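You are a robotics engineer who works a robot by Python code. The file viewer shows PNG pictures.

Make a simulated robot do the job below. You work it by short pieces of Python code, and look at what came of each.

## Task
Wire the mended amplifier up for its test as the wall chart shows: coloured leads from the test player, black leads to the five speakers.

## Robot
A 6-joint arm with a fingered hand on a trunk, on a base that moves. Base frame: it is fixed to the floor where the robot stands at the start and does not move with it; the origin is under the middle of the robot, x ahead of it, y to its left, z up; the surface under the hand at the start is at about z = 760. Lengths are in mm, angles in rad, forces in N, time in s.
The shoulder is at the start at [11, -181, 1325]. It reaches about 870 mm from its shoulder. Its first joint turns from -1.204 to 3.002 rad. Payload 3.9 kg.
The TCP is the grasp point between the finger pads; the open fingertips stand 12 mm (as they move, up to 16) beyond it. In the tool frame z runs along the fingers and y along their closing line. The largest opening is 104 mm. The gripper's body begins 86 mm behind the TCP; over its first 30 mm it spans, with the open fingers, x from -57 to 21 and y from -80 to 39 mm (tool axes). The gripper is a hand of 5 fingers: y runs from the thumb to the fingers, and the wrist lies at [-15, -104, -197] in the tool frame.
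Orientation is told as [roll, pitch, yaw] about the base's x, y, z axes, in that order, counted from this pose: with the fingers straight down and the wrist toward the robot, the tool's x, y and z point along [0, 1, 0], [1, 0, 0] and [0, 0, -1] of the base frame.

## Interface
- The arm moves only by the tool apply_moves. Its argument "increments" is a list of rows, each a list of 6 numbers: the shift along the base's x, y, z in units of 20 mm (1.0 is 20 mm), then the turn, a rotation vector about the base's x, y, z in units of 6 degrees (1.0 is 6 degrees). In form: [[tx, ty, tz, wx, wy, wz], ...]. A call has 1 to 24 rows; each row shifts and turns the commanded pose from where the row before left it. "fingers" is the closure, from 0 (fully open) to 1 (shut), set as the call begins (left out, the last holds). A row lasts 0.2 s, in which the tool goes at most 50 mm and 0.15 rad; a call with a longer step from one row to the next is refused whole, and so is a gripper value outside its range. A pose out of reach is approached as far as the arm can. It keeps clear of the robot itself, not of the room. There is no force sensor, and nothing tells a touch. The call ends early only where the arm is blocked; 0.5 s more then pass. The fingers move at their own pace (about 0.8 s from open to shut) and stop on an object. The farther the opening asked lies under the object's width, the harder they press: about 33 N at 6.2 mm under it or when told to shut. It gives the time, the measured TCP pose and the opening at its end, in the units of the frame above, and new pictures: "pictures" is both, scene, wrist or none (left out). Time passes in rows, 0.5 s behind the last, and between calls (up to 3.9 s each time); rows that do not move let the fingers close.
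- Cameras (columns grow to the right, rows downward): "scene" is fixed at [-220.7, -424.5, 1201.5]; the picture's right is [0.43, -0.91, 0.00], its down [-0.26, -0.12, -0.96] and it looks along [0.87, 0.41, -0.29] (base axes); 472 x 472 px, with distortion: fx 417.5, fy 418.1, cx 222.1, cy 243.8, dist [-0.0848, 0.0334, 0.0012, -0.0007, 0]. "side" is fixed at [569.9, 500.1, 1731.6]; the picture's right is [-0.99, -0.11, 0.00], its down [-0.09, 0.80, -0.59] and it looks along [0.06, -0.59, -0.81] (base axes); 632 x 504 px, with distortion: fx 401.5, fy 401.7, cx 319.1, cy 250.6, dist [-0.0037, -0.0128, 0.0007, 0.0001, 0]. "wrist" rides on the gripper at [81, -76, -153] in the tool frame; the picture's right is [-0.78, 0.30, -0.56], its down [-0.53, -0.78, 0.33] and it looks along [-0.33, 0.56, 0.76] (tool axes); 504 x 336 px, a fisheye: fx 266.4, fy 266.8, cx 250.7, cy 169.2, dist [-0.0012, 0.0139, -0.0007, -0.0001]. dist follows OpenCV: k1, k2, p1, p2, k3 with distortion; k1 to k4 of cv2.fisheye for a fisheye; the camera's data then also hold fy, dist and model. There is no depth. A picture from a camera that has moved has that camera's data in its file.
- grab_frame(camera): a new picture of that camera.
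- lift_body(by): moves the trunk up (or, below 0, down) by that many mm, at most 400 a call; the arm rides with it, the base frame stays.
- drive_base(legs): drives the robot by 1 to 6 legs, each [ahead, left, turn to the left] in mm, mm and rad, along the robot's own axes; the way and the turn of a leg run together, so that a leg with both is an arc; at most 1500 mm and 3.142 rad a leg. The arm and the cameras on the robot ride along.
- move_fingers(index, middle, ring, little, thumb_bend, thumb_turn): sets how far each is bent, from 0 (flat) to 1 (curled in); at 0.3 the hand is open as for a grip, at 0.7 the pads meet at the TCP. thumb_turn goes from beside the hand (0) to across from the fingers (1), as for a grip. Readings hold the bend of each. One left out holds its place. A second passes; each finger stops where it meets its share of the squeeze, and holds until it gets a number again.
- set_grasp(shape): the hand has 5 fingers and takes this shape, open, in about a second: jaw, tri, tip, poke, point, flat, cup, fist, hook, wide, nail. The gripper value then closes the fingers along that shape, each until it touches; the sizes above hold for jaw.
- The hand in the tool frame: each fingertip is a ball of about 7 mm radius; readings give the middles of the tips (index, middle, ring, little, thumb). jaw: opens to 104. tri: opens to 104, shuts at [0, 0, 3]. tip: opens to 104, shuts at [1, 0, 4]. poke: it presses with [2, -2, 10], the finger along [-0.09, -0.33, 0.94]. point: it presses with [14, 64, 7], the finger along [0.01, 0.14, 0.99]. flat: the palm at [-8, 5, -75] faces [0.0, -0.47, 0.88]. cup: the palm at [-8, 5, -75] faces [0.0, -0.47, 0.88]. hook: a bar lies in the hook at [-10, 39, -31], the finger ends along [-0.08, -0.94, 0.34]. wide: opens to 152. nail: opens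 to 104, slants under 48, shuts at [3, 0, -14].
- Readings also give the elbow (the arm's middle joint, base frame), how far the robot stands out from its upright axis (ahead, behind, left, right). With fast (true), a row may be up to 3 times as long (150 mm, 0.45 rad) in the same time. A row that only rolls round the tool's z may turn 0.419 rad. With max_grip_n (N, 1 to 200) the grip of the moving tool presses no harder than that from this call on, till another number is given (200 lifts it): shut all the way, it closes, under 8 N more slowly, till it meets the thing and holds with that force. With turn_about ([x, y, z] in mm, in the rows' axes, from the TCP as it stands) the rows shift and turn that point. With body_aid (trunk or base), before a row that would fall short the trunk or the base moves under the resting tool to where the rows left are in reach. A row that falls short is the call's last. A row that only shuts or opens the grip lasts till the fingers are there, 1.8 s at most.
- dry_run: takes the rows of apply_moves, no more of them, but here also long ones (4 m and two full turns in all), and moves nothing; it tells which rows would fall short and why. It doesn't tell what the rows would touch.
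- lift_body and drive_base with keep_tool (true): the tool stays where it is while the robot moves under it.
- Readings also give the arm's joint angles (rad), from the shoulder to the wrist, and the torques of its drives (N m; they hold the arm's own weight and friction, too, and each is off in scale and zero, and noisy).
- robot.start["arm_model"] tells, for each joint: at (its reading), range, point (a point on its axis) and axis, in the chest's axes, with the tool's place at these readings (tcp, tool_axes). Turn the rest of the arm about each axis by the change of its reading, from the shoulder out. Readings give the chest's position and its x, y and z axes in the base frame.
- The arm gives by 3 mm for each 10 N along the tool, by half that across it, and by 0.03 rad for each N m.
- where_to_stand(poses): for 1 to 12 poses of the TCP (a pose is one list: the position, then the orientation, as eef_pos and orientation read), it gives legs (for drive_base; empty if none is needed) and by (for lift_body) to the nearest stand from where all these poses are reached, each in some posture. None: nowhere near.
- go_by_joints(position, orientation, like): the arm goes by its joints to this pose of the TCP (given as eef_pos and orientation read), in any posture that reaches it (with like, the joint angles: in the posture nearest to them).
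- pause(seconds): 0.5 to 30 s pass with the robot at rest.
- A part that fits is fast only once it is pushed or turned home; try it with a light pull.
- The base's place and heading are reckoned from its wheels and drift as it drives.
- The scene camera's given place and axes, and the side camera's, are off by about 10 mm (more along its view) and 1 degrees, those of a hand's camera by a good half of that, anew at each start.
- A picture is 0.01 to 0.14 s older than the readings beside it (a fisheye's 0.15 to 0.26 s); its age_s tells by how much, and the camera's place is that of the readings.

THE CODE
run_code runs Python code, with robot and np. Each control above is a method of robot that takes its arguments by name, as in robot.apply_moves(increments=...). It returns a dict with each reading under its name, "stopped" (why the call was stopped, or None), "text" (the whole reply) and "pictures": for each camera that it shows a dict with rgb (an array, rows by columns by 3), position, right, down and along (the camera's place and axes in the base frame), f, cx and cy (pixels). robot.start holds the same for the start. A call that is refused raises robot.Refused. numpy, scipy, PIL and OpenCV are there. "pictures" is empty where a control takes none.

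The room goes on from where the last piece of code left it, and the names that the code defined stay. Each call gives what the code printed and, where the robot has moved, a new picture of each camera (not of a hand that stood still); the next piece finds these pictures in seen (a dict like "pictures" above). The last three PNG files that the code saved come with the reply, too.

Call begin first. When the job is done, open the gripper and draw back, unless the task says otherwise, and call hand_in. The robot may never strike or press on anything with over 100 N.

Request:
begin()

```text
The code runs in /workdir/runs/start0.
time: 0.0
eef_pos: [438.8, -409.2, 1066.0]
orientation: [0.003, 0.001, 0.0]
opening: 103.7
shape: jaw
bend: [0.3, 0.3, 0.3, 0.3, 0.3, 0.97]
fingertips: [[6.1, 57.9, 3.0], [-10.7, 58.9, 4.2], [-27.7, 59.2, 0.2], [-42.8, 56.9, -18.5], [0.0, -59.9, 2.2]]
joint angles: [-0.178, 1.415, 0.0, 2.138, 0.942, -0.974, 0.696]
joint torques: [8.34, 12.76, 0.69, 2.71, -1.3, 0.58, 0.15]
elbow: [30.9, -506.7, 1267.8]
trunk travel left (down, up): [-427.0, 30.0]
robot x, y, heading: [-1.8, -1.3, -0.001]
stands out: [514.0, 284.0, 284.0, 585.0]
chest position: [-29.8, -5.4, 1324.2]
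chest axes: [[1.0, 0.0, -0.0032], [0.0, 1.0, 0.0039], [0.0032, -0.0039, 1.0]]
at 0 s; pictures: scene, wrist, side
```

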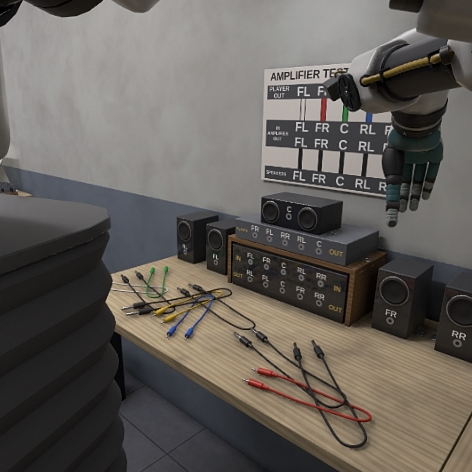

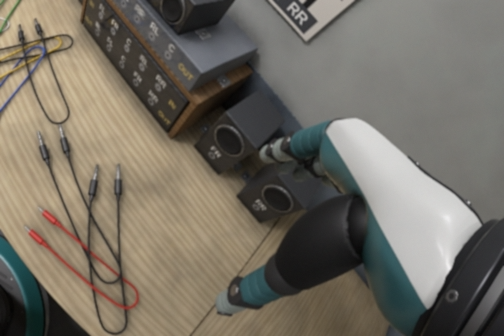

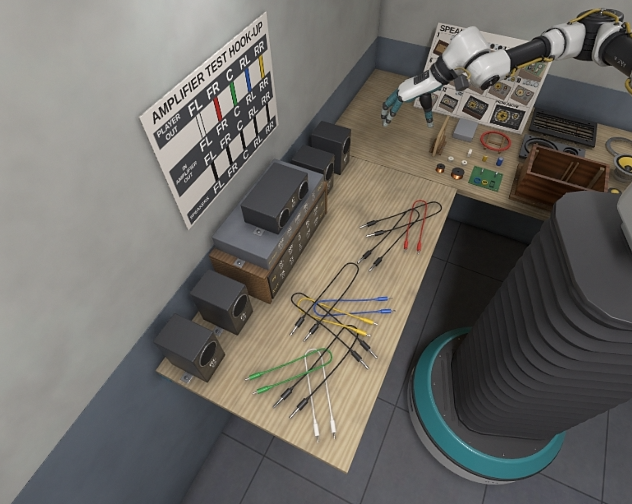

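```python
import cv2, numpy as np, json
from PIL import Image
st=robot.start
print(st.keys())
for k,v in st.items():
    if k not in('pictures','text'): print(k, v)
for c,p in st['pictures'].items():
    print(c,{k:(v if k!='rgb' else v.shape) for k,v in p.items()})
def sv(name,img,scale=1,crop=None):
    im=img
    if crop is not None:
        x0,y0,x1,y1=crop; im=im[y0:y1,x0:x1]
    im=cv2.resize(im,None,fx=scale,fy=scale,interpolation=cv2.INTER_CUBIC)
    Image.fromarray(im).save(name)
P=st['pictures']
sv('a.png',P['scene']['rgb'],4,(160,50,472,370))
sv('b.png',P['side']['rgb'],4,(200,180,460,470))
sv('c.png',P['side']['rgb'],5,(130,0,300,240))
```

```text
dict_keys(['stopped', 'text', 'time', 'eef_pos', 'orientation', 'opening', 'shape', 'bend', 'fingertips', 'joint angles', 'joint torques', 'elbow', 'trunk travel left (down, up)', 'robot x, y, heading', 'stands out', 'chest position', 'chest axes', 'pictures', 'arm_model'])
stopped None
time 0.0
eef_pos [438.8, -409.2, 1066.0]
orientation [0.003, 0.001, 0.0]
opening 103.7
shape jaw
bend [0.3, 0.3, 0.3, 0.3, 0.3, 0.97]
fingertips [[6.1, 57.9, 3.0], [-10.7, 58.9, 4.2], [-27.7, 59.2, 0.2], [-42.8, 56.9, -18.5], [0.0, -59.9, 2.2]]
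joint angles [-0.178, 1.415, 0.0, 2.138, 0.942, -0.974, 0.696]
joint torques [8.34, 12.76, 0.69, 2.71, -1.3, 0.58, 0.15]
elbow [30.9, -506.7, 1267.8]
trunk travel left (down, up) [-427.0, 30.0]
robot x, y, heading [-1.8, -1.3, -0.001]
stands out [514.0, 284.0, 284.0, 585.0]
chest position [-29.8, -5.4, 1324.2]
chest axes [[1.0, 0.0, -0.0032], [0.0, 1.0, 0.0039], [0.0032, -0.0039, 1.0]]
arm_model {'at': [-0.1775, 1.41459, 0.0, 2.13733, 0.94283, -0.97337, 0.69691], 'range': [[-1.15192, 2.96706], [-0.40143, 2.56563], [0.0, 0.0], [0.03491, 2.51327], [-2.86234, 2.86234], [-2.00713, 2.00713], [-3.00197, 3.00197]], 'point': [[39.8, -106.4, 1.5], [39.8, -176.1, 1.8], [37.1, -274.2, -13.0], [60.2, -503.2, -52.9], [157.2, -476.7, -66.1], [363.0, -414.7, -56.0], [396.2, -415.0, -99.8]], 'axis': [[0.0, -1.0, 0.0039], [-0.9843, 0.0007, 0.1764], [0.0, 0.0, 0.0], [0.1742, -0.1517, 0.9729], [0.8453, 0.5299, -0.0687], [0.5111, -0.7643, 0.3932], [0.6043, -0.0057, -0.7967]], 'slides': [False, False, False, False, False, False, False], 'tcp': [468.0, -401.1, -253.0], 'tool_axes': [[0.0004, 1.0, -0.0069], [1.0, -0.0003, 0.0032], [0.0032, -0.0069, -1.0]]}
scene {'position': array([-220.7, -424.5, 1201.5]), 'right': array([ 0.4251, -0.9051,  0.    ]), 'down': array([-0.2645, -0.1242, -0.9564]), 'along': array([ 0.8656,  0.4066, -0.2922]), 'f': 417.5, 'cx': 222.1, 'cy': 243.8, 'fy': 418.1, 'dist': array([-0.0848,  0.0334,  0.0012, -0.0007,  0.    ]), 'model': 'radial', 'age_s': 0.094, 'rgb': (472, 472, 3)}
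wrist {'position': array([ 362.6, -328.8, 1217. ]), 'right': array([ 0.2965, -0.7771,  0.5553]), 'down': array([-0.777 , -0.5343, -0.3329]), 'along': array([ 0.5554, -0.3327, -0.7622]), 'f': 266.4, 'cx': 250.7, 'cy': 169.2, 'fy': 266.8, 'dist': array([-0.0012,  0.0139, -0.0007, -0.0001]), 'model': 'fisheye', 'age_s': 0.231, 'rgb': (336, 504, 3)}
side {'position': array([ 569.9,  500.1, 1731.6]), 'right': array([-0.9941, -0.1087,  0.    ]), 'down': array([-0.0876,  0.8012, -0.592 ]), 'along': array([ 0.0644, -0.5884, -0.806 ]), 'f': 401.5, 'cx': 319.1, 'cy': 250.6, 'fy': 401.7, 'dist': array([-0.0037, -0.0128,  0.0007,  0.0001,  0.    ]), 'model': 'radial', 'age_s': 0.091, 'rgb': (504, 632, 3)}
at 0 s; pictures: a.png, b.png, c.png
```

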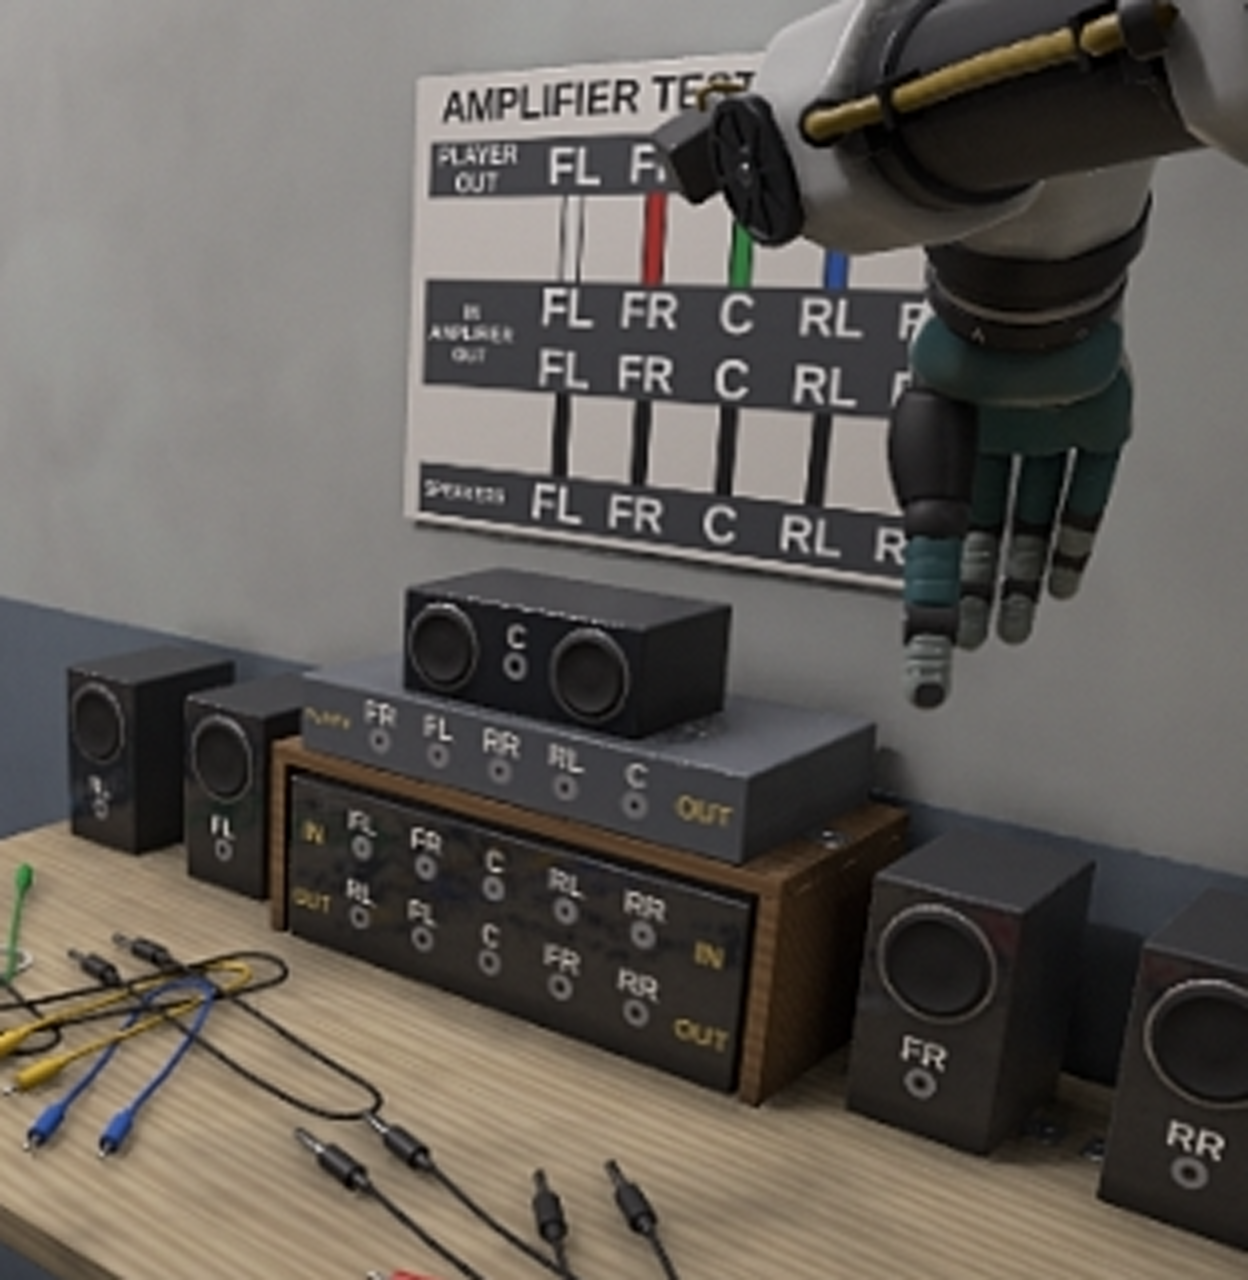

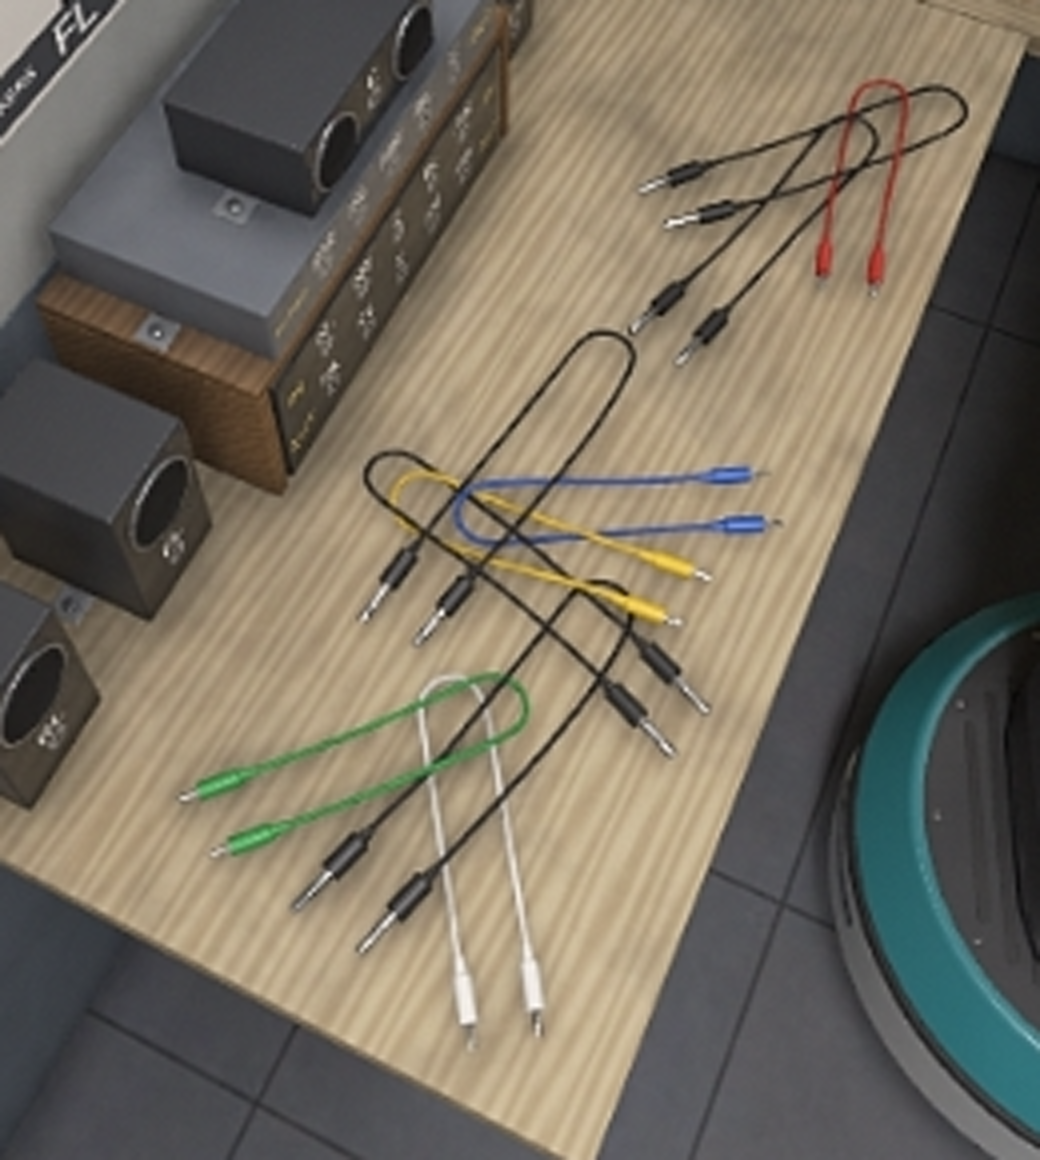

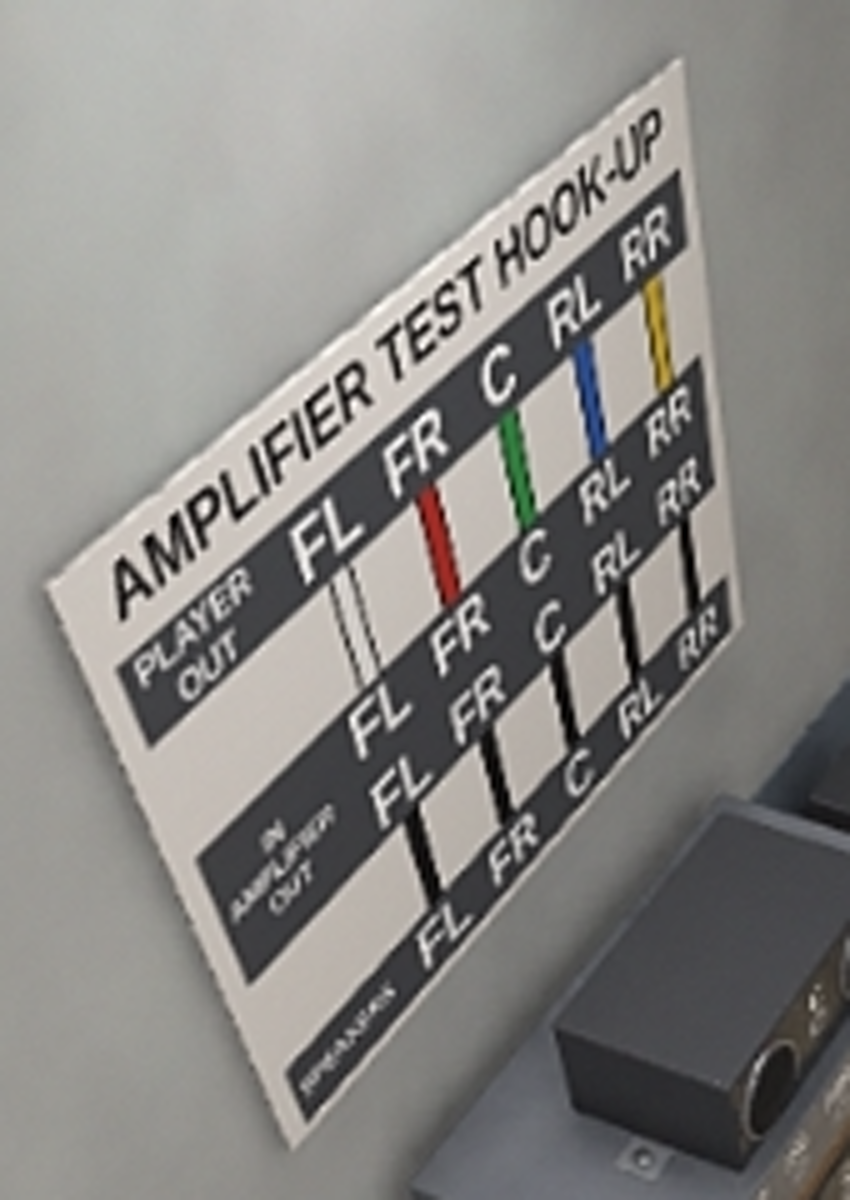

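```python
import time
lib = r'''
import cv2, numpy as np
from PIL import Image
from scipy.spatial.transform import Rotation as Rot
def sv(name,img,scale=1,crop=None,grid=0):
    im=img; x0=y0=0
    if crop is not None:
        x0,y0,x1,y1=[int(round(v)) for v in crop]; x0=max(x0,0); y0=max(y0,0); im=im[y0:y1,x0:x1]
    im=cv2.resize(im,None,fx=scale,fy=scale,interpolation=cv2.INTER_CUBIC).copy()
    if grid:
        h,w=im.shape[:2]
        for x in range((x0//grid+1)*grid, x0+int(w/scale), grid):
            X=int((x-x0+0.5)*scale); cv2.line(im,(X,0),(X,8),(255,255,0),1); cv2.putText(im,str(x),(X-12,20),0,0.4,(255,255,0),1)
        for y in range((y0//grid+1)*grid, y0+int(h/scale), grid):
            Y=int((y-y0+0.5)*scale); cv2.line(im,(0,Y),(8,Y),(255,255,0),1); cv2.putText(im,str(y),(10,Y+4),0,0.4,(255,255,0),1)
    if name: Image.fromarray(im).save(name)
    return im
def camR(p): return np.array([p['right'],p['down'],p['along']],float)
def proj(p,X):
    X=np.atleast_2d(np.array(X,float)); c=(X-p['position'])@camR(p).T
    d=p['dist']
    if p['model']=='fisheye':
        r=np.hypot(c[:,0],c[:,1])+1e-12; th=np.arctan2(r,c[:,2])
        td=th*(1+d[0]*th**2+d[1]*th**4+d[2]*th**6+d[3]*th**8)
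        x=c[:,0]/r*td; y=c[:,1]/r*td
    else:
        a=c[:,0]/c[:,2]; b=c[:,1]/c[:,2]; r2=a*a+b*b
        k=1+d[0]*r2+d[1]*r2**2+d[4]*r2**3
        x=a*k+2*d[2]*a*b+d[3]*(r2+2*a*a); y=b*k+d[2]*(r2+2*b*b)+2*d[3]*a*b
    return np.stack([p['f']*x+p['cx'],p['fy']*y+p['cy']],1)
def raycam(p,uv):
    uv=np.atleast_2d(np.array(uv,float)); d=p['dist']
    x=(uv[:,0]-p['cx'])/p['f']; y=(uv[:,1]-p['cy'])/p['fy']
    if p['model']=='fisheye':
        td=np.hypot(x,y)+1e-12; th=td.copy()
        for _ in range(20): th=td/(1+d[0]*th**2+d[1]*th**4+d[2]*th**6+d[3]*th**8)
        v=np.stack([np.sin(th)*x/td,np.sin(th)*y/td,np.cos(th)],1)
    else:
        a,b=x.copy(),y.copy()
        for _ in range(30):
            r2=a*a+b*b;k=1+d[0]*r2+d[1]*r2**2+d[4]*r2**3
            a,b=(x-2*d[2]*a*b-d[3]*(r2+2*a*a))/k,(y-d[2]*(r2+2*b*b)-2*d[3]*a*b)/k
        v=np.stack([a,b,np.ones_like(a)],1); v/=np.linalg.norm(v,axis=1)[:,None]
    return v
def ray(p,uv): return raycam(p,uv)@camR(p)
def onz(p,uv,z):
    v=ray(p,uv); t=(z-p['position'][2])/v[:,2]; return p['position']+v*t[:,None]
def tri(obs):
    A=np.zeros((3,3));b=np.zeros(3);L=[]
    for p,uv in obs:
        v=ray(p,uv)[0]; M=np.eye(3)-np.outer(v,v); A+=M; b+=M@p['position']; L.append((M,p['position']))
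    X=np.linalg.solve(A,b); return X,[round(float(np.linalg.norm(M@(X-o))),1) for M,o in L]
R0=np.array([[0,1,0],[1,0,0],[0,0,-1]],float).T
def rpy2R(o): return Rot.from_euler('xyz',o).as_matrix()@R0
def R2rpy(R): return Rot.from_matrix(R@R0.T).as_euler('xyz')
def unit(v): v=np.array(v,float); return v/np.linalg.norm(v)
'''
open('lib.py','w').write(lib); exec(lib)
np.set_printoptions(precision=2,suppress=True,linewidth=160)
sc,sd,wr=P['scene'],P['side'],P['wrist']
def a2(x,y): return (160+x/4-0.375,50+y/4-0.375)
def b2(x,y): return (200+x/4-0.375,180+y/4-0.375)
print('amp BL',tri([(sc,a2(275,930)),(sd,b2(280,492))]))
print('amp TL',tri([(sc,a2(273,745)),(sd,b2(268,390))]))
print('amp BR',tri([(sc,a2(755,1103)),(sd,b2(507,133))]))
print('spk C TL',tri([(sc,a2(406,590)),(sd,b2(303,150))]))
print('spk C sock',tri([(sc,a2(516,666)),(sd,b2(372,92))]))
print('FL sock',tri([(sc,a2(223,851)),(sd,b2(172,556))]))
print('RL sock',tri([(sc,a2(101,809)),(sd,b2(52,738))]))
for n,uv in dict(tblNL=(348,471),tblFL=(158,370),tblNR=(456,190)).items(): print(n,onz(sd,uv,760))
pl=dict(k1=((688,175),(642,190)),k2=((715,212),(668,223)),k3=((665,298),(632,332)),k4=((710,328),(680,362)),r1=((825,258),(823,285)),r2=((877,265),(874,293)),
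 k5=((400,567),(363,620)),k6=((455,595),(418,642)),b1=((730,475),(768,473)),b2=((743,524),(780,523)),y1=((675,566),(710,577)),y2=((645,610),(680,622)),
 k7=((660,665),(707,710)),k8=((628,705),(672,752)),g1=((220,785),(180,798)),g2=((252,840),(212,855)),k9=((345,855),(295,908)),k10=((410,895),(362,948)),w1=((465,998),(472,1045)),w2=((533,985),(538,1033)))
for n,(c,t) in pl.items():
    C=onz(sd,b2(*c),766)[0];T=onz(sd,b2(*t),766)[0]; print(n,C,T,np.linalg.norm(T-C).round(1),np.degrees(np.arctan2(*(T-C)[1::-1])).round())
```

```text
amp BL (array([752.21,   1.4 , 774.65]), [12.8, 12.8])
amp TL (array([747.1 ,   2.85, 906.67]), [11.4, 11.4])
amp BR (array([ 634.94, -336.38,  774.23]), [10.4, 10.4])
spk C TL (array([ 733.17,  -90.88, 1020.65]), [11.1, 11.1])
spk C sock (array([ 706.38, -170.01,  987.5 ]), [11.8, 11.8])
FL sock (array([806.9 ,  68.48, 803.44]), [11.7, 11.7])
RL sock (array([849.92, 193.61, 805.04]), [12.5, 12.5])
tblNL [[522.35 366.   760.  ]]
tblFL [[1003.02  196.99  760.  ]]
tblNR [[ 215.16 -512.18  760.  ]]
k1 [ 494.59 -328.18  766.  ] [ 529.76 -308.97  766.  ] 40.1 29.0
k2 [ 472.71 -293.09  766.  ] [ 508.34 -278.3   766.  ] 38.6 23.0
k3 [ 507.79 -207.02  766.  ] [ 530.51 -173.77  766.  ] 40.3 56.0
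k4 [ 473.99 -183.53  766.  ] [ 494.77 -151.31  766.  ] 38.3 57.0
r1 [ 389.17 -257.46  766.  ] [ 391.12 -231.82  766.  ] 25.7 86.0
r2 [ 350.37 -255.07  766.  ] [ 353.57 -228.53  766.  ] 26.7 83.0
k5 [672.99  31.24 766.  ] [691.62  71.12 766.  ] 44.0 65.0
k6 [634.53  47.23 766.  ] [654.28  82.29 766.  ] 40.2 61.0
b1 [457.46 -62.03 766.  ] [431.54 -66.44 766.  ] 26.3 -170.0
b2 [448.16 -25.27 766.  ] [423.42 -28.73 766.  ] 25.0 -172.0
y1 [492.47  10.77 766.  ] [469.29  16.23 766.  ] 23.8 167.0
y2 [510.68  44.32 766.  ] [487.81  50.23 766.  ] 23.6 166.0
k7 [499.42  81.01 766.  ] [468.99 107.54 766.  ] 40.4 139.0
k8 [518.21 109.65 766.  ] [489.71 136.76 766.  ] 39.3 136.0
g1 [761.7  187.13 766.  ] [784.13 197.57 766.  ] 24.7 25.0
g2 [736.07 217.55 766.  ] [757.93 228.79 766.  ] 24.6 27.0
k9 [679.69 220.19 766.  ] [703.79 253.31 766.  ] 41.0 54.0
k10 [638.39 238.76 766.  ] [661.78 270.95 766.  ] 39.8 54.0
w1 [600.12 291.17 766.  ] [593.51 314.98 766.  ] 24.7 106.0
w2 [562.7  280.15 766.  ] [557.71 304.88 766.  ] 25.2 101.0
at 0 s; pictures: none, as the robot has not moved
```

```python
def show(r,keys=('time','eef_pos','orientation','opening','bend','fingertips','stopped')):
    print({k:r[k] for k in keys})
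Z=[[0]*6]
r=robot.set_grasp(shape='nail'); print(r['text'])
imgs=[]
for f in (0,0.4,0.55,0.7,0.8,0.9,1.0):
    r=robot.apply_moves(increments=Z*4,fingers=f,pictures='both'); print(f,r['opening'],r['bend'],r['fingertips'])
    if f in (0.55,0.8,1.0): imgs.append(r['pictures'])
print(r['text'])
Image.fromarray(np.hstack([sv(None,i['scene']['rgb'],4,(360,90,472,240)) for i in imgs])).save('a.png')
Image.fromarray(np.hstack([sv(None,i['wrist']['rgb'],2,(170,80,400,336)) for i in imgs])).save('b.png')
```

```text
time: 0.9
eef_pos: [438.7, -409.4, 1065.7]
orientation: [0.003, 0.001, -0.002]
opening: 98.2
shape: nail
bend: [0.31, 0.9, 0.94, 0.92, 0.3, 0.97]
fingertips: [[0.1, 58.9, 1.7], [-9.3, -3.7, -41.9], [-24.6, -6.9, -53.0], [-36.0, -9.4, -55.4], [0.0, -59.9, 2.2]]
joint angles: [-0.178, 1.415, 0.0, 2.136, 0.944, -0.972, 0.698]
joint torques: [8.32, 12.75, 0.72, 2.77, -1.27, 0.51, 0.12]
elbow: [31.1, -506.9, 1267.0]
trunk travel left (down, up): [-427.0, 30.0]
robot x, y, heading: [-1.8, -1.3, -0.001]
stands out: [505.0, 284.0, 284.0, 586.0]
chest position: [-29.9, -5.4, 1324.2]
chest axes: [[1.0, 0.0, -0.0031], [0.0, 1.0, 0.0039], [0.0031, -0.0039, 1.0]]
0 98.3 [0.31, 0.93, 0.95, 0.96, 0.3, 0.97] [[0.1, 58.9, 1.7], [-9.1, -4.5, -46.6], [-24.9, -7.0, -54.5], [-37.0, -8.3, -61.4], [0.2, -60.0, 2.2]]
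0.4 62.7 [0.49, 0.93, 0.95, 0.96, 0.38, 1.0] [[0.1, 37.8, -3.4], [-9.1, -4.5, -46.6], [-24.9, -7.0, -54.5], [-35.8, -8.5, -62.3], [-0.6, -38.4, -4.8]]
0.55 46.5 [0.61, 0.93, 0.95, 0.96, 0.39, 1.0] [[0.4, 30.5, -15.4], [-9.1, -4.5, -46.6], [-24.9, -7.0, -54.5], [-36.7, -7.8, -60.7], [1.2, -30.9, -14.4]]
0.7 30.5 [0.7, 0.93, 0.95, 0.96, 0.5, 1.0] [[2.3, 23.0, -14.4], [-9.1, -4.5, -46.6], [-24.9, -7.0, -54.5], [-37.1, -8.2, -61.7], [2.2, -24.7, -15.1]]
0.8 21.0 [0.72, 0.93, 0.95, 0.96, 0.5, 1.0] [[3.1, 17.8, -14.5], [-9.1, -4.5, -46.6], [-24.9, -7.0, -54.5], [-36.5, -8.3, -62.2], [3.4, -17.9, -14.5]]
0.9 10.7 [0.74, 0.93, 0.95, 0.96, 0.5, 1.0] [[2.9, 13.5, -13.8], [-9.1, -4.5, -46.6], [-24.9, -7.0, -54.5], [-36.5, -8.3, -62.2], [1.6, -13.2, -15.0]]
1.0 0.0 [0.77, 1.0, 1.0, 1.0, 0.99, 1.0] [[4.0, 4.0, -13.5], [-7.6, -3.8, -57.4], [-25.7, -6.6, -64.0], [-35.9, -6.2, -68.3], [3.3, -6.0, -14.9]]
time: 13.2
eef_pos: [438.7, -409.4, 1065.7]
orientation: [0.003, 0.002, 0.0]
opening: 0.0
shape: nail
bend: [0.77, 1.0, 1.0, 1.0, 0.99, 1.0]
fingertips: [[4.0, 4.0, -13.5], [-7.6, -3.8, -57.4], [-25.7, -6.6, -64.0], [-35.9, -6.2, -68.3], [3.3, -6.0, -14.9]]
joint angles: [-0.178, 1.415, 0.0, 2.136, 0.944, -0.972, 0.696]
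joint torques: [8.33, 12.87, 0.68, 2.76, -1.26, 0.54, 0.14]
elbow: [31.1, -506.9, 1267.0]
joints allow a turn about the tool's z of: [1.047, 0.0]
trunk travel left (down, up): [-427.0, 30.0]
robot x, y, heading: [-1.8, -1.3, -0.001]
stands out: [487.0, 284.0, 284.0, 586.0]
chest position: [-29.9, -5.4, 1324.2]
chest axes: [[1.0, 0.0, -0.0032], [0.0, 1.0, 0.0039], [0.0032, -0.0039, 1.0]]
at 14 s; pictures: scene, wrist, side, a.png, b.png
```

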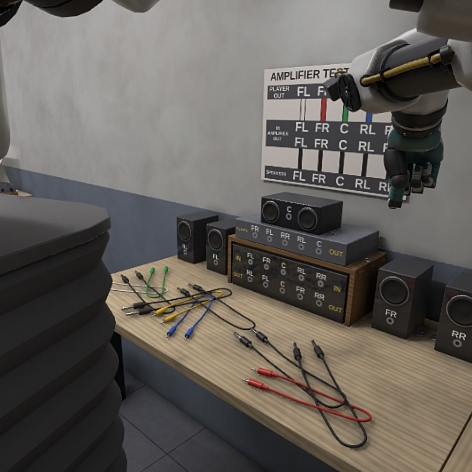

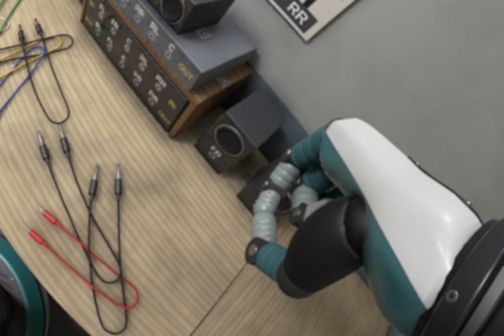

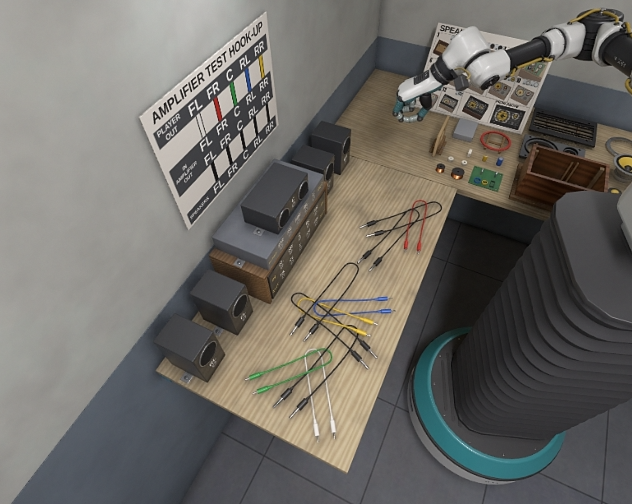

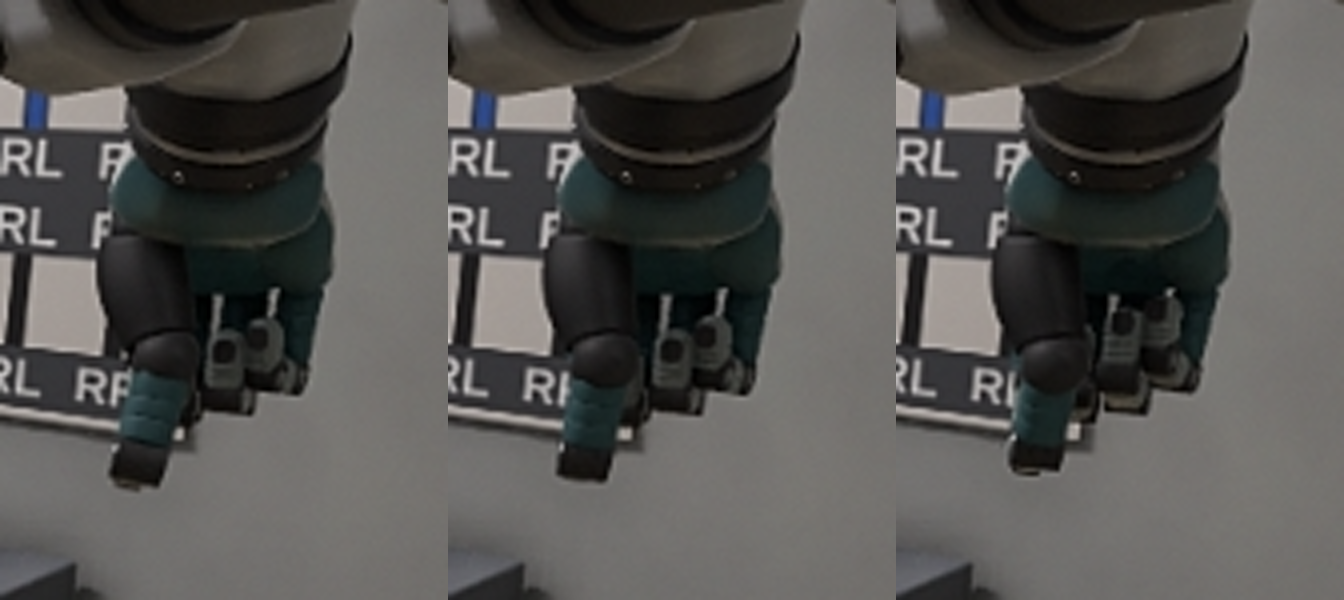

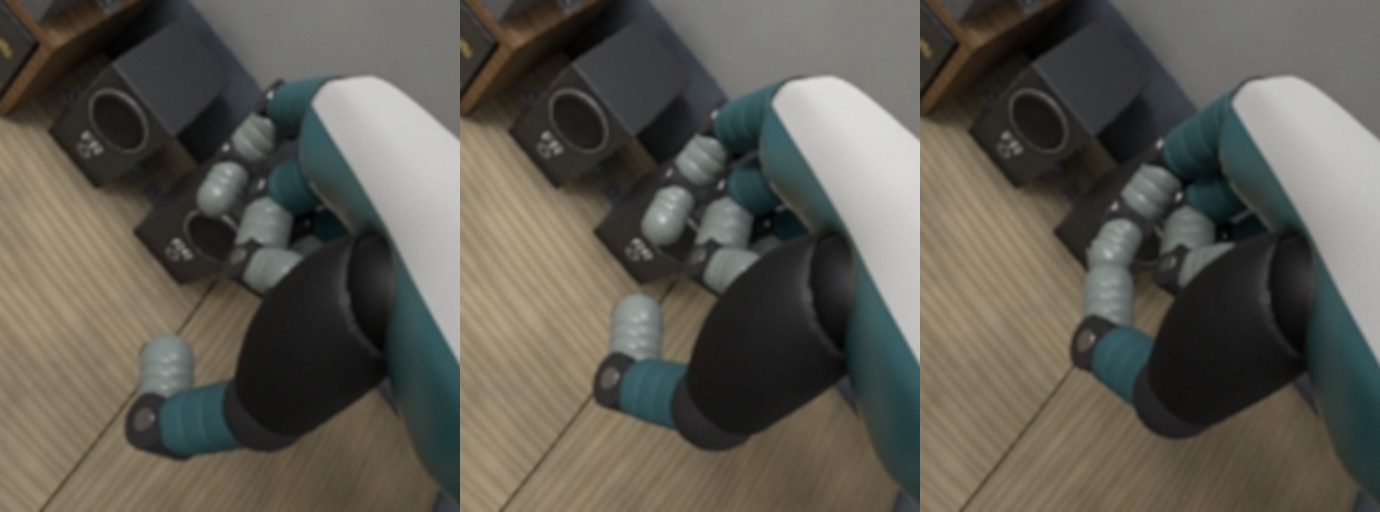

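```python
imgs=[]
r=robot.apply_moves(increments=Z*4,fingers=0.3)
for shp in ('tip','tri'):
    r=robot.set_grasp(shape=shp)
    for f in (0.5,0.7,0.8,0.88,1.0):
        r=robot.apply_moves(increments=Z*4,fingers=f,pictures='both'); print(shp,f,r['opening'],r['bend'],r['fingertips'])
        if f in (0.7,0.88): imgs.append(r['pictures'])
Image.fromarray(np.hstack([sv(None,i['scene']['rgb'],3,(360,90,472,240)) for i in imgs])).save('a.png')
Image.fromarray(np.hstack([sv(None,i['wrist']['rgb'],2,(190,100,380,336)) for i in imgs])).save('b.png')
r=robot.apply_moves(increments=Z*2,fingers=0.7)
```

```text
tip 0.5 51.5 [0.5, 0.93, 0.95, 0.96, 0.5, 1.0] [[-0.8, 33.2, 4.1], [-8.6, -4.8, -46.8], [-24.8, -7.8, -56.2], [-35.9, -8.1, -60.9], [0.4, -34.0, 2.9]]
tip 0.7 30.9 [0.58, 0.93, 0.95, 0.96, 0.58, 1.0] [[-0.2, 21.5, 3.6], [-8.6, -4.8, -46.8], [-24.8, -7.0, -54.4], [-35.9, -7.9, -62.0], [-0.6, -23.6, 3.2]]
tip 0.8 20.5 [0.62, 0.93, 0.95, 0.96, 0.63, 1.0] [[-0.1, 17.4, 4.0], [-8.6, -4.8, -46.8], [-24.8, -7.0, -54.4], [-36.0, -8.8, -60.8], [-0.5, -18.3, 2.9]]
tip 0.88 12.0 [0.64, 0.93, 0.95, 0.96, 0.65, 1.0] [[1.4, 13.0, 4.4], [-8.6, -4.8, -46.8], [-24.8, -7.0, -54.4], [-35.7, -8.2, -62.2], [-0.2, -14.1, 2.8]]
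tip 1.0 1.3 [0.78, 0.97, 1.0, 1.0, 0.8, 1.0] [[5.1, -18.3, -7.4], [-9.6, -0.3, -53.7], [-25.2, -7.2, -62.4], [-36.4, -7.9, -68.6], [-4.4, 11.9, -7.2]]
tri 0.5 50.7 [0.5, 0.5, 0.95, 0.96, 0.52, 1.0] [[7.3, 33.0, 4.4], [-9.3, 32.7, 4.4], [-24.9, -7.6, -55.4], [-35.9, -8.4, -61.5], [0.3, -34.0, 2.7]]
tri 0.7 30.7 [0.58, 0.58, 0.95, 0.96, 0.59, 1.0] [[7.8, 22.0, 4.4], [-8.9, 23.0, 4.2], [-24.9, -7.6, -55.4], [-35.9, -8.4, -61.5], [0.2, -22.4, 2.8]]
tri 0.8 19.9 [0.62, 0.62, 0.95, 0.96, 0.62, 1.0] [[8.1, 16.9, 3.4], [-9.4, 17.1, 4.3], [-24.5, -6.5, -54.9], [-36.4, -7.9, -60.8], [0.1, -17.9, 2.7]]
tri 0.88 11.6 [0.65, 0.65, 0.95, 0.97, 0.66, 1.0] [[9.0, 13.2, 4.0], [-9.6, 12.9, 4.2], [-24.7, -7.3, -56.3], [-36.5, -7.9, -62.7], [0.5, -13.5, 3.2]]
tri 1.0 0.1 [0.7, 0.72, 1.0, 1.0, 0.71, 1.0] [[6.7, 4.3, 3.8], [-9.8, 1.0, 2.7], [-24.6, -7.0, -62.8], [-36.1, -6.2, -67.4], [-0.3, 0.3, 1.3]]
at 39 s; pictures: scene, wrist, side, a.png, b.png
```

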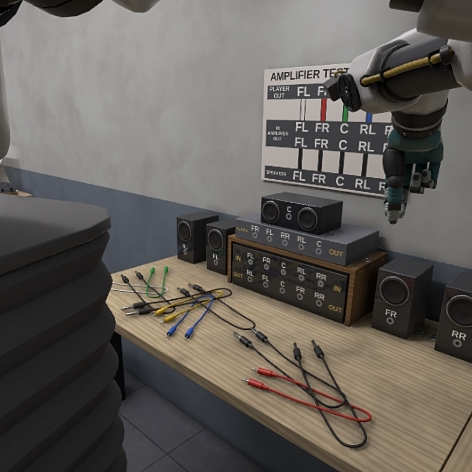

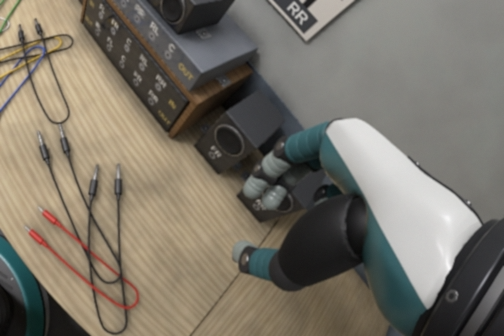

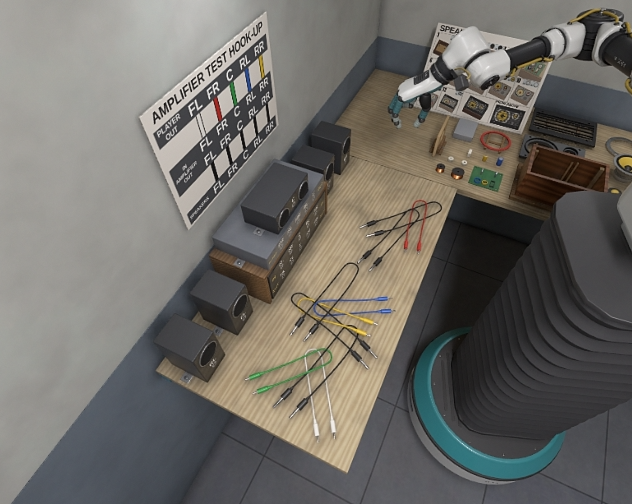

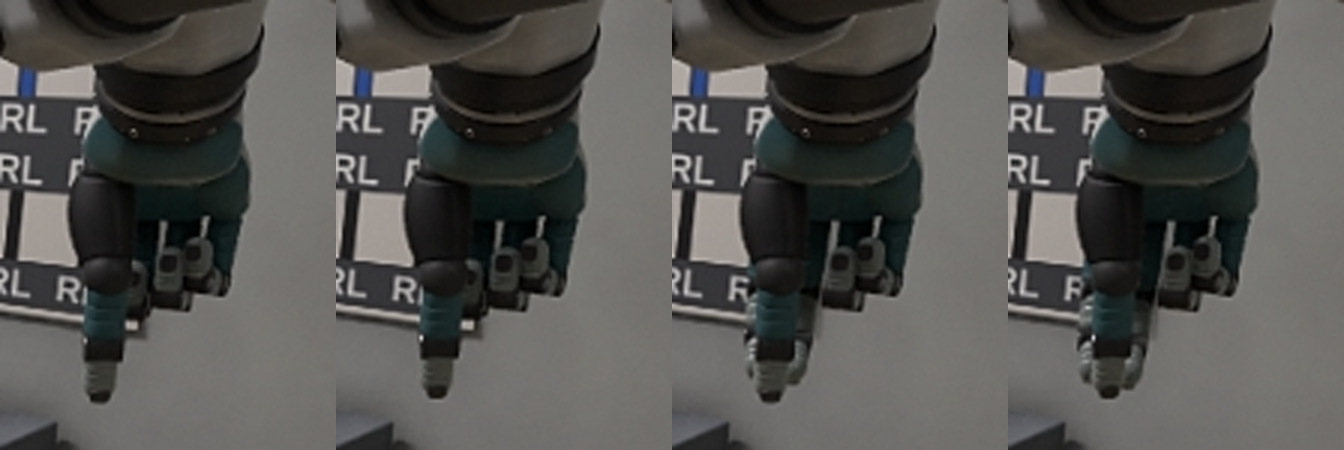

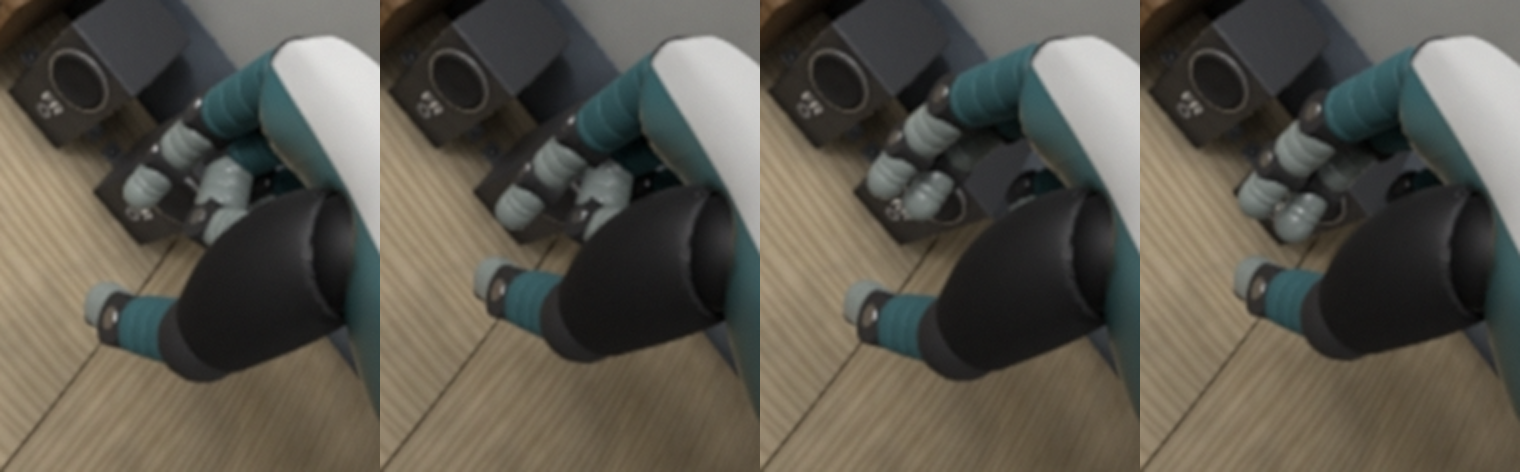

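```python
lib2 = r'''
from scipy.optimize import least_squares
AM=robot.start['arm_model']
JI=[0,1,3,4,5,6]
AT=np.array(AM['at']); JP=np.array(AM['point']); JA=np.array(AM['axis']); JR=np.array(AM['range'])
TCP0=np.array(AM['tcp']); TR0=np.array(AM['tool_axes']).T
U_,S_,Vt_=np.linalg.svd(TR0); TR0=U_@Vt_
def rodr(a,t):
    K=np.array([[0,-a[2],a[1]],[a[2],0,-a[0]],[-a[1],a[0],0]]); return np.eye(3)+np.sin(t)*K+(1-np.cos(t))*K@K
JAn=[JA[i]/(np.linalg.norm(JA[i])+1e-12) for i in range(7)]
def fk(q,full=False):
    R=np.eye(3);t=np.zeros(3);pts=[];ax=[]
    for i in JI:
        p=R@JP[i]+t; a=R@JAn[i]; pts.append(p); ax.append(a)
        Ri=rodr(a,q[i]-AT[i]); R=Ri@R; t=Ri@(t-p)+p
    if full: return R@TCP0+t,R@TR0,np.array(pts),np.array(ax)
    return R@TCP0+t,R@TR0
def jac(q):
    p,R,pts,ax=fk(q,True); return p,R,np.vstack([np.cross(ax,p-pts).T,ax.T])
def ik(p,R,q0,it=60):
    q=np.array(q0,float)
    for k in range(it):
        pp,RR,J=jac(q); e=np.r_[(p-pp)/300,Rot.from_matrix(R@RR.T).as_rotvec()]
        if np.linalg.norm(e)<1e-4: return q,True
        J=J.copy();J[:3]/=300
        dq=J.T@np.linalg.solve(J@J.T+0.001*np.eye(6),e); m=np.abs(dq).max()
        if m>0.4: dq*=0.4/m
        q[JI]+=dq; q=np.clip(q,JR[:,0],JR[:,1])
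    return q,False
rng=np.random.default_rng(0)
def ikall(p,R,n=24):
    S=[]
    for k in range(n):
        q0=AT.copy() if k==0 else rng.uniform(JR[:,0],JR[:,1]+1e-9)
        q,ok=ik(p,R,q0,40)
        if ok and not any(np.abs(q-s).max()<0.05 for s in S): S.append(q)
    return S
def Rz(t): return np.array([[np.cos(t),-np.sin(t),0],[np.sin(t),np.cos(t),0],[0,0,1]])
def handR(yaw,a,rho=0,pitch=0):
    # plug direction at world yaw (deg), hand tilt a (deg), hand rolled to the right by rho (deg)
    y=np.radians(yaw);a=np.radians(a);rho=np.radians(rho);pt=np.radians(pitch)
    d0=np.array([np.cos(y),np.sin(y),0]);l=np.array([-np.sin(y),np.cos(y),0]);up0=np.array([0,0,1.])
    d=np.cos(pt)*d0+np.sin(pt)*up0; up=-np.sin(pt)*d0+np.cos(pt)*up0
    n=np.cos(rho)*up-np.sin(rho)*l
    x=np.cos(a)*d+np.sin(a)*n; z=np.sin(a)*d-np.cos(a)*n
    return np.array([x,np.cross(z,x),z]).T
'''
open('lib2.py','w').write(lib2); exec(lib2)
phi=np.radians(-19); U=np.array([np.cos(phi),np.sin(phi),0]);V=np.array([-np.sin(phi),np.cos(phi),0])
def T2W(u,v,z): return u*U+v*V+np.array([0,0,z])
for heading in (0,-19):
  for cz in (1324,1150):
    ch=np.array([-30,0,cz]); H=Rz(np.radians(heading))
    for rho in (0,30,60,90):
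        p=T2W(690,-40,810);R=handR(-19,35,rho)
        S=ikall(H.T@p-ch,H.T@R,16)
        print(heading,cz,rho,[ (s[JI].round(2).tolist(), (fk(s,True)[2][2]+ch).round().tolist()) for s in S])
```

```text
0 1324 0 []
0 1324 30 [([0.65, -0.04, 0.65, -0.47, -0.95, 2.47], [233.0, -163.0, 1080.0])]
0 1324 60 [([0.54, 0.11, 0.88, 0.28, -0.89, 2.23], [206.0, -213.0, 1060.0]), ([0.57, 0.3, 0.67, -2.54, 0.78, -1.19], [204.0, -276.0, 1076.0])]
0 1324 90 [([0.68, 0.27, 0.51, 1.24, -0.81, 1.68], [233.0, -265.0, 1096.0])]
0 1150 0 [([0.74, -0.18, 0.88, -0.97, -1.45, 2.25], [251.0, -119.0, 930.0]), ([0.7, -0.02, 1.25, 2.32, 1.6, -1.2], [246.0, -169.0, 919.0])]
0 1150 30 [([0.65, -0.06, 1.24, -0.39, -1.5, 2.22], [234.0, -158.0, 907.0])]
0 1150 60 [([0.54, 0.15, 1.45, 0.26, -1.44, 2.37], [204.0, -226.0, 887.0]), ([0.55, 0.42, 1.27, -2.6, 1.32, -0.89], [195.0, -311.0, 911.0])]
0 1150 90 [([0.43, 0.35, 1.44, 0.92, -1.14, 2.43], [167.0, -291.0, 882.0]), ([0.46, 0.47, 1.04, -1.93, 1.01, -1.1], [169.0, -327.0, 902.0])]
-19 1324 0 []
-19 1324 30 []
-19 1324 60 []
-19 1324 90 []
-19 1150 0 [([0.93, -0.35, 0.76, 2.14, 1.38, -1.09], [277.0, -62.0, 990.0])]
-19 1150 30 [([0.84, -0.38, 0.81, -0.57, -1.27, 2.21], [259.0, -54.0, 969.0])]
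-19 1150 60 [([0.77, -0.23, 1.04, 0.05, -1.31, 2.16], [256.0, -102.0, 942.0]), ([0.78, 0.01, 0.96, -2.85, 1.26, -1.12], [264.0, -179.0, 938.0])]
-19 1150 90 [([0.73, -0.06, 1.04, 0.71, -1.21, 2.15], [252.0, -158.0, 925.0]), ([0.77, 0.09, 0.67, -2.17, 1.07, -1.34], [260.0, -207.0, 935.0])]
at 39 s; pictures: none, as the robot has not moved
```

```python
lib3 = r'''
class G: pass
g=globals().get('g') or G()
def upd(r):
    g.r=r; g.p=np.array(r['eef_pos'],float); g.R=rpy2R(r['orientation']); g.q=np.array(r['joint angles'],float)
    g.cp=np.array(r['chest position'],float); g.cR=np.array(r['chest axes'],float).T
    if r.get('stopped'): print('STOPPED:',r['stopped'])
    return r
Z=[[0]*6]
def rows_to(p,R,v=30,w=0.12,p0=None,Rs=None,ease=True):
    p0=g.p if p0 is None else p0; Rs=g.R if Rs is None else Rs
    dp=np.array(p,float)-p0; rv=Rot.from_matrix(R@Rs.T).as_rotvec()
    n=max(1,int(np.ceil(max(np.linalg.norm(dp)/v,np.linalg.norm(rv)/w))))
    wts=np.ones(n)
    if ease and n>=3: wts=np.r_[0.4,np.ones(n),0.4]
    wts=wts/wts.sum()
    return [list(np.r_[dp*k/20,rv*k/np.radians(6)]) for k in wts]
def run_rows(rows,**kw):
    r=None
    for i in range(0,len(rows),24):
        k=dict(kw)
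        if i+24<len(rows): k.pop('pictures',None)
        r=upd(robot.apply_moves(increments=[[float(x) for x in row] for row in rows[i:i+24]],**k))
        if r['stopped']: break
    return r
def goto(p,R=None,v=30,w=0.12,**kw):
    R=g.R if R is None else R
    r=run_rows(rows_to(p,R,v,w),**kw)
    e=np.linalg.norm(g.p-p)
    if e>4: print('goto err',g.p-p, r['text'][-400:] if e>10 else '')
    return r
def dry(p,R):
    dp=np.array(p,float)-g.p; rv=Rot.from_matrix(R@g.R.T).as_rotvec()
    return robot.dry_run(increments=[[float(x) for x in np.r_[dp/20,rv/np.radians(6)]/12]]*12)['text']
def simpath(p,R,q=None,p0=None,Rs=None,n=12):
    q=g.q.copy() if q is None else q; p0=g.p if p0 is None else p0; Rs=g.R if Rs is None else Rs
    rv=Rot.from_matrix(R@Rs.T).as_rotvec(); out=[]
    for s in np.linspace(0,1,n+1)[1:]:
        pp=p0+(p-p0)*s; RR=Rot.from_rotvec(rv*s).as_matrix()@Rs
        q,ok=ik(g.cR.T@(pp-g.cp),g.cR.T@RR,q); out.append((ok,q.copy()))
    return out
def snap(cam='wrist'):
    r=robot.grab_frame(camera=cam); return r['pictures'][cam]
'''
open('lib3.py','w').write(lib3); exec(lib3)
r=upd(robot.apply_moves(increments=Z,fingers=0.7))
r=robot.grab_frame(camera='wrist'); print(r.keys()); print(r['text'])
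p=T2W(560,-60,1000);R=handR(-19,45,45)
for ok,q in simpath(p,R): print(ok,q[JI])
print(dry(p,R))
print(fk(g.q)[0], g.cR.T@(g.p-g.cp))
w=r['pictures']['wrist']; print(g.R.T@(w['position']-g.p)); print(np.round(camR(w)@g.R,4).tolist())
```

```text
dict_keys(['stopped', 'text', 'taken', 'pictures'])
taken
True [-0.04  1.16  2.13  0.85 -1.18  0.76]
True [ 0.    1.02  2.14  0.75 -1.27  0.91]
True [ 0.03  0.9   2.15  0.64 -1.36  1.05]
True [ 0.06  0.77  2.15  0.53 -1.43  1.19]
True [ 0.08  0.64  2.15  0.42 -1.49  1.33]
True [ 0.11  0.51  2.15  0.3  -1.55  1.45]
True [ 0.13  0.38  2.13  0.18 -1.59  1.58]
True [ 0.14  0.26  2.11  0.06 -1.61  1.7 ]
True [ 0.16  0.14  2.09 -0.06 -1.62  1.84]
True [ 0.18  0.04  2.05 -0.17 -1.61  1.98]
True [ 0.19 -0.06  2.01 -0.26 -1.6   2.14]
True [ 0.21 -0.15  1.97 -0.35 -1.59  2.31]
every row is in reach
fingertips at the last pose, as now bent (base frame): [[512.0, -258.0, 987.0], [503.0, -246.0, 978.0], [453.0, -229.0, 1021.0], [442.0, -222.0, 1020.0], [518.0, -221.0, 1016.0]]
[ 468.06 -401.42 -253.24] [ 469.43 -405.01 -255.42]
[  80.75  -76.4  -150.71]
[[-0.7758, 0.2957, -0.5574], [-0.535, -0.7766, 0.3326], [-0.3346, 0.5562, 0.7607]]
at 39 s; pictures: scene, wrist, side
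```

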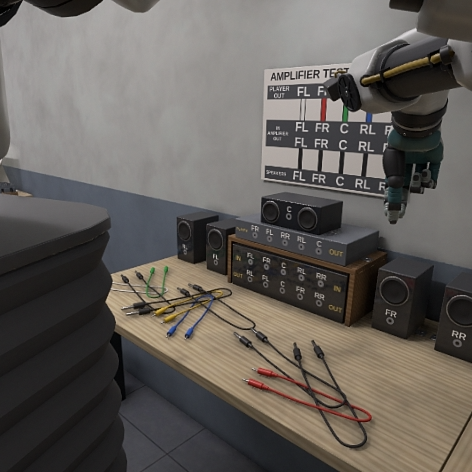

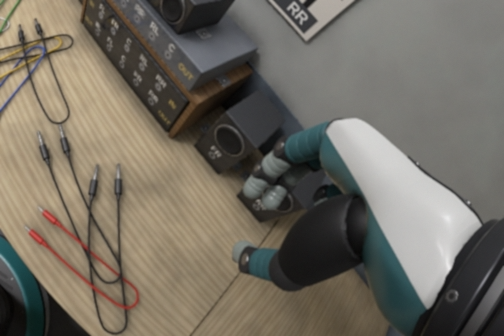

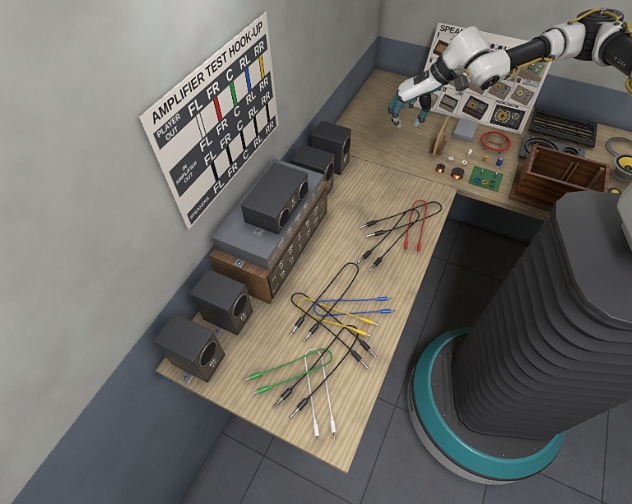

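```python
CAL=[]
def calshot():
    r=upd(robot.apply_moves(increments=Z*2,pictures='wrist'))
    w=snap('wrist'); CAL.append(dict(w=w,p=g.p.copy(),R=g.R.copy(),q=g.q.copy(),cp=g.cp.copy(),cR=g.cR.copy(),tau=np.array(r['joint torques']),tips=np.array(r['fingertips'])))
    return w
calshot()
r=goto(p,R); print(r['text'])
print(g.p-p, Rot.from_matrix(g.R@R.T).as_rotvec()*1000)
w=calshot(); sv('a.png',w['rgb'],2.5)
```

```text
time: 44.8
eef_pos: [508.3, -238.8, 999.9]
orientation: [0.773, 0.779, -1.912]
opening: 32.7
shape: tri
bend: [0.58, 0.58, 0.95, 0.96, 0.58, 1.0]
fingertips: [[9.3, 23.5, 3.7], [-8.6, 23.2, 4.5], [-24.9, -6.4, -54.8], [-36.1, -8.0, -62.2], [0.2, -23.3, 3.5]]
joint angles: [0.209, -0.161, 0.0, 1.97, -0.363, -1.6, 2.3]
joint torques: [11.27, -1.92, 0.75, 7.59, -1.06, 0.48, 0.07]
elbow: [108.9, -128.5, 1015.0]
joints allow a turn about the tool's z of: [0.524, 0.0]
trunk travel left (down, up): [-427.0, 30.0]
robot x, y, heading: [-1.8, -1.3, -0.001]
stands out: [531.0, 284.0, 284.0, 299.0]
chest position: [-28.3, -2.7, 1326.0]
chest axes: [[1.0, 0.0, -0.0034], [0.0, 1.0, 0.0017], [0.0034, -0.0017, 1.0]]
[-1.66  0.25 -0.1 ] [-3.14 10.41 -0.85]
at 45 s; pictures: scene, wrist, side, a.png
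```

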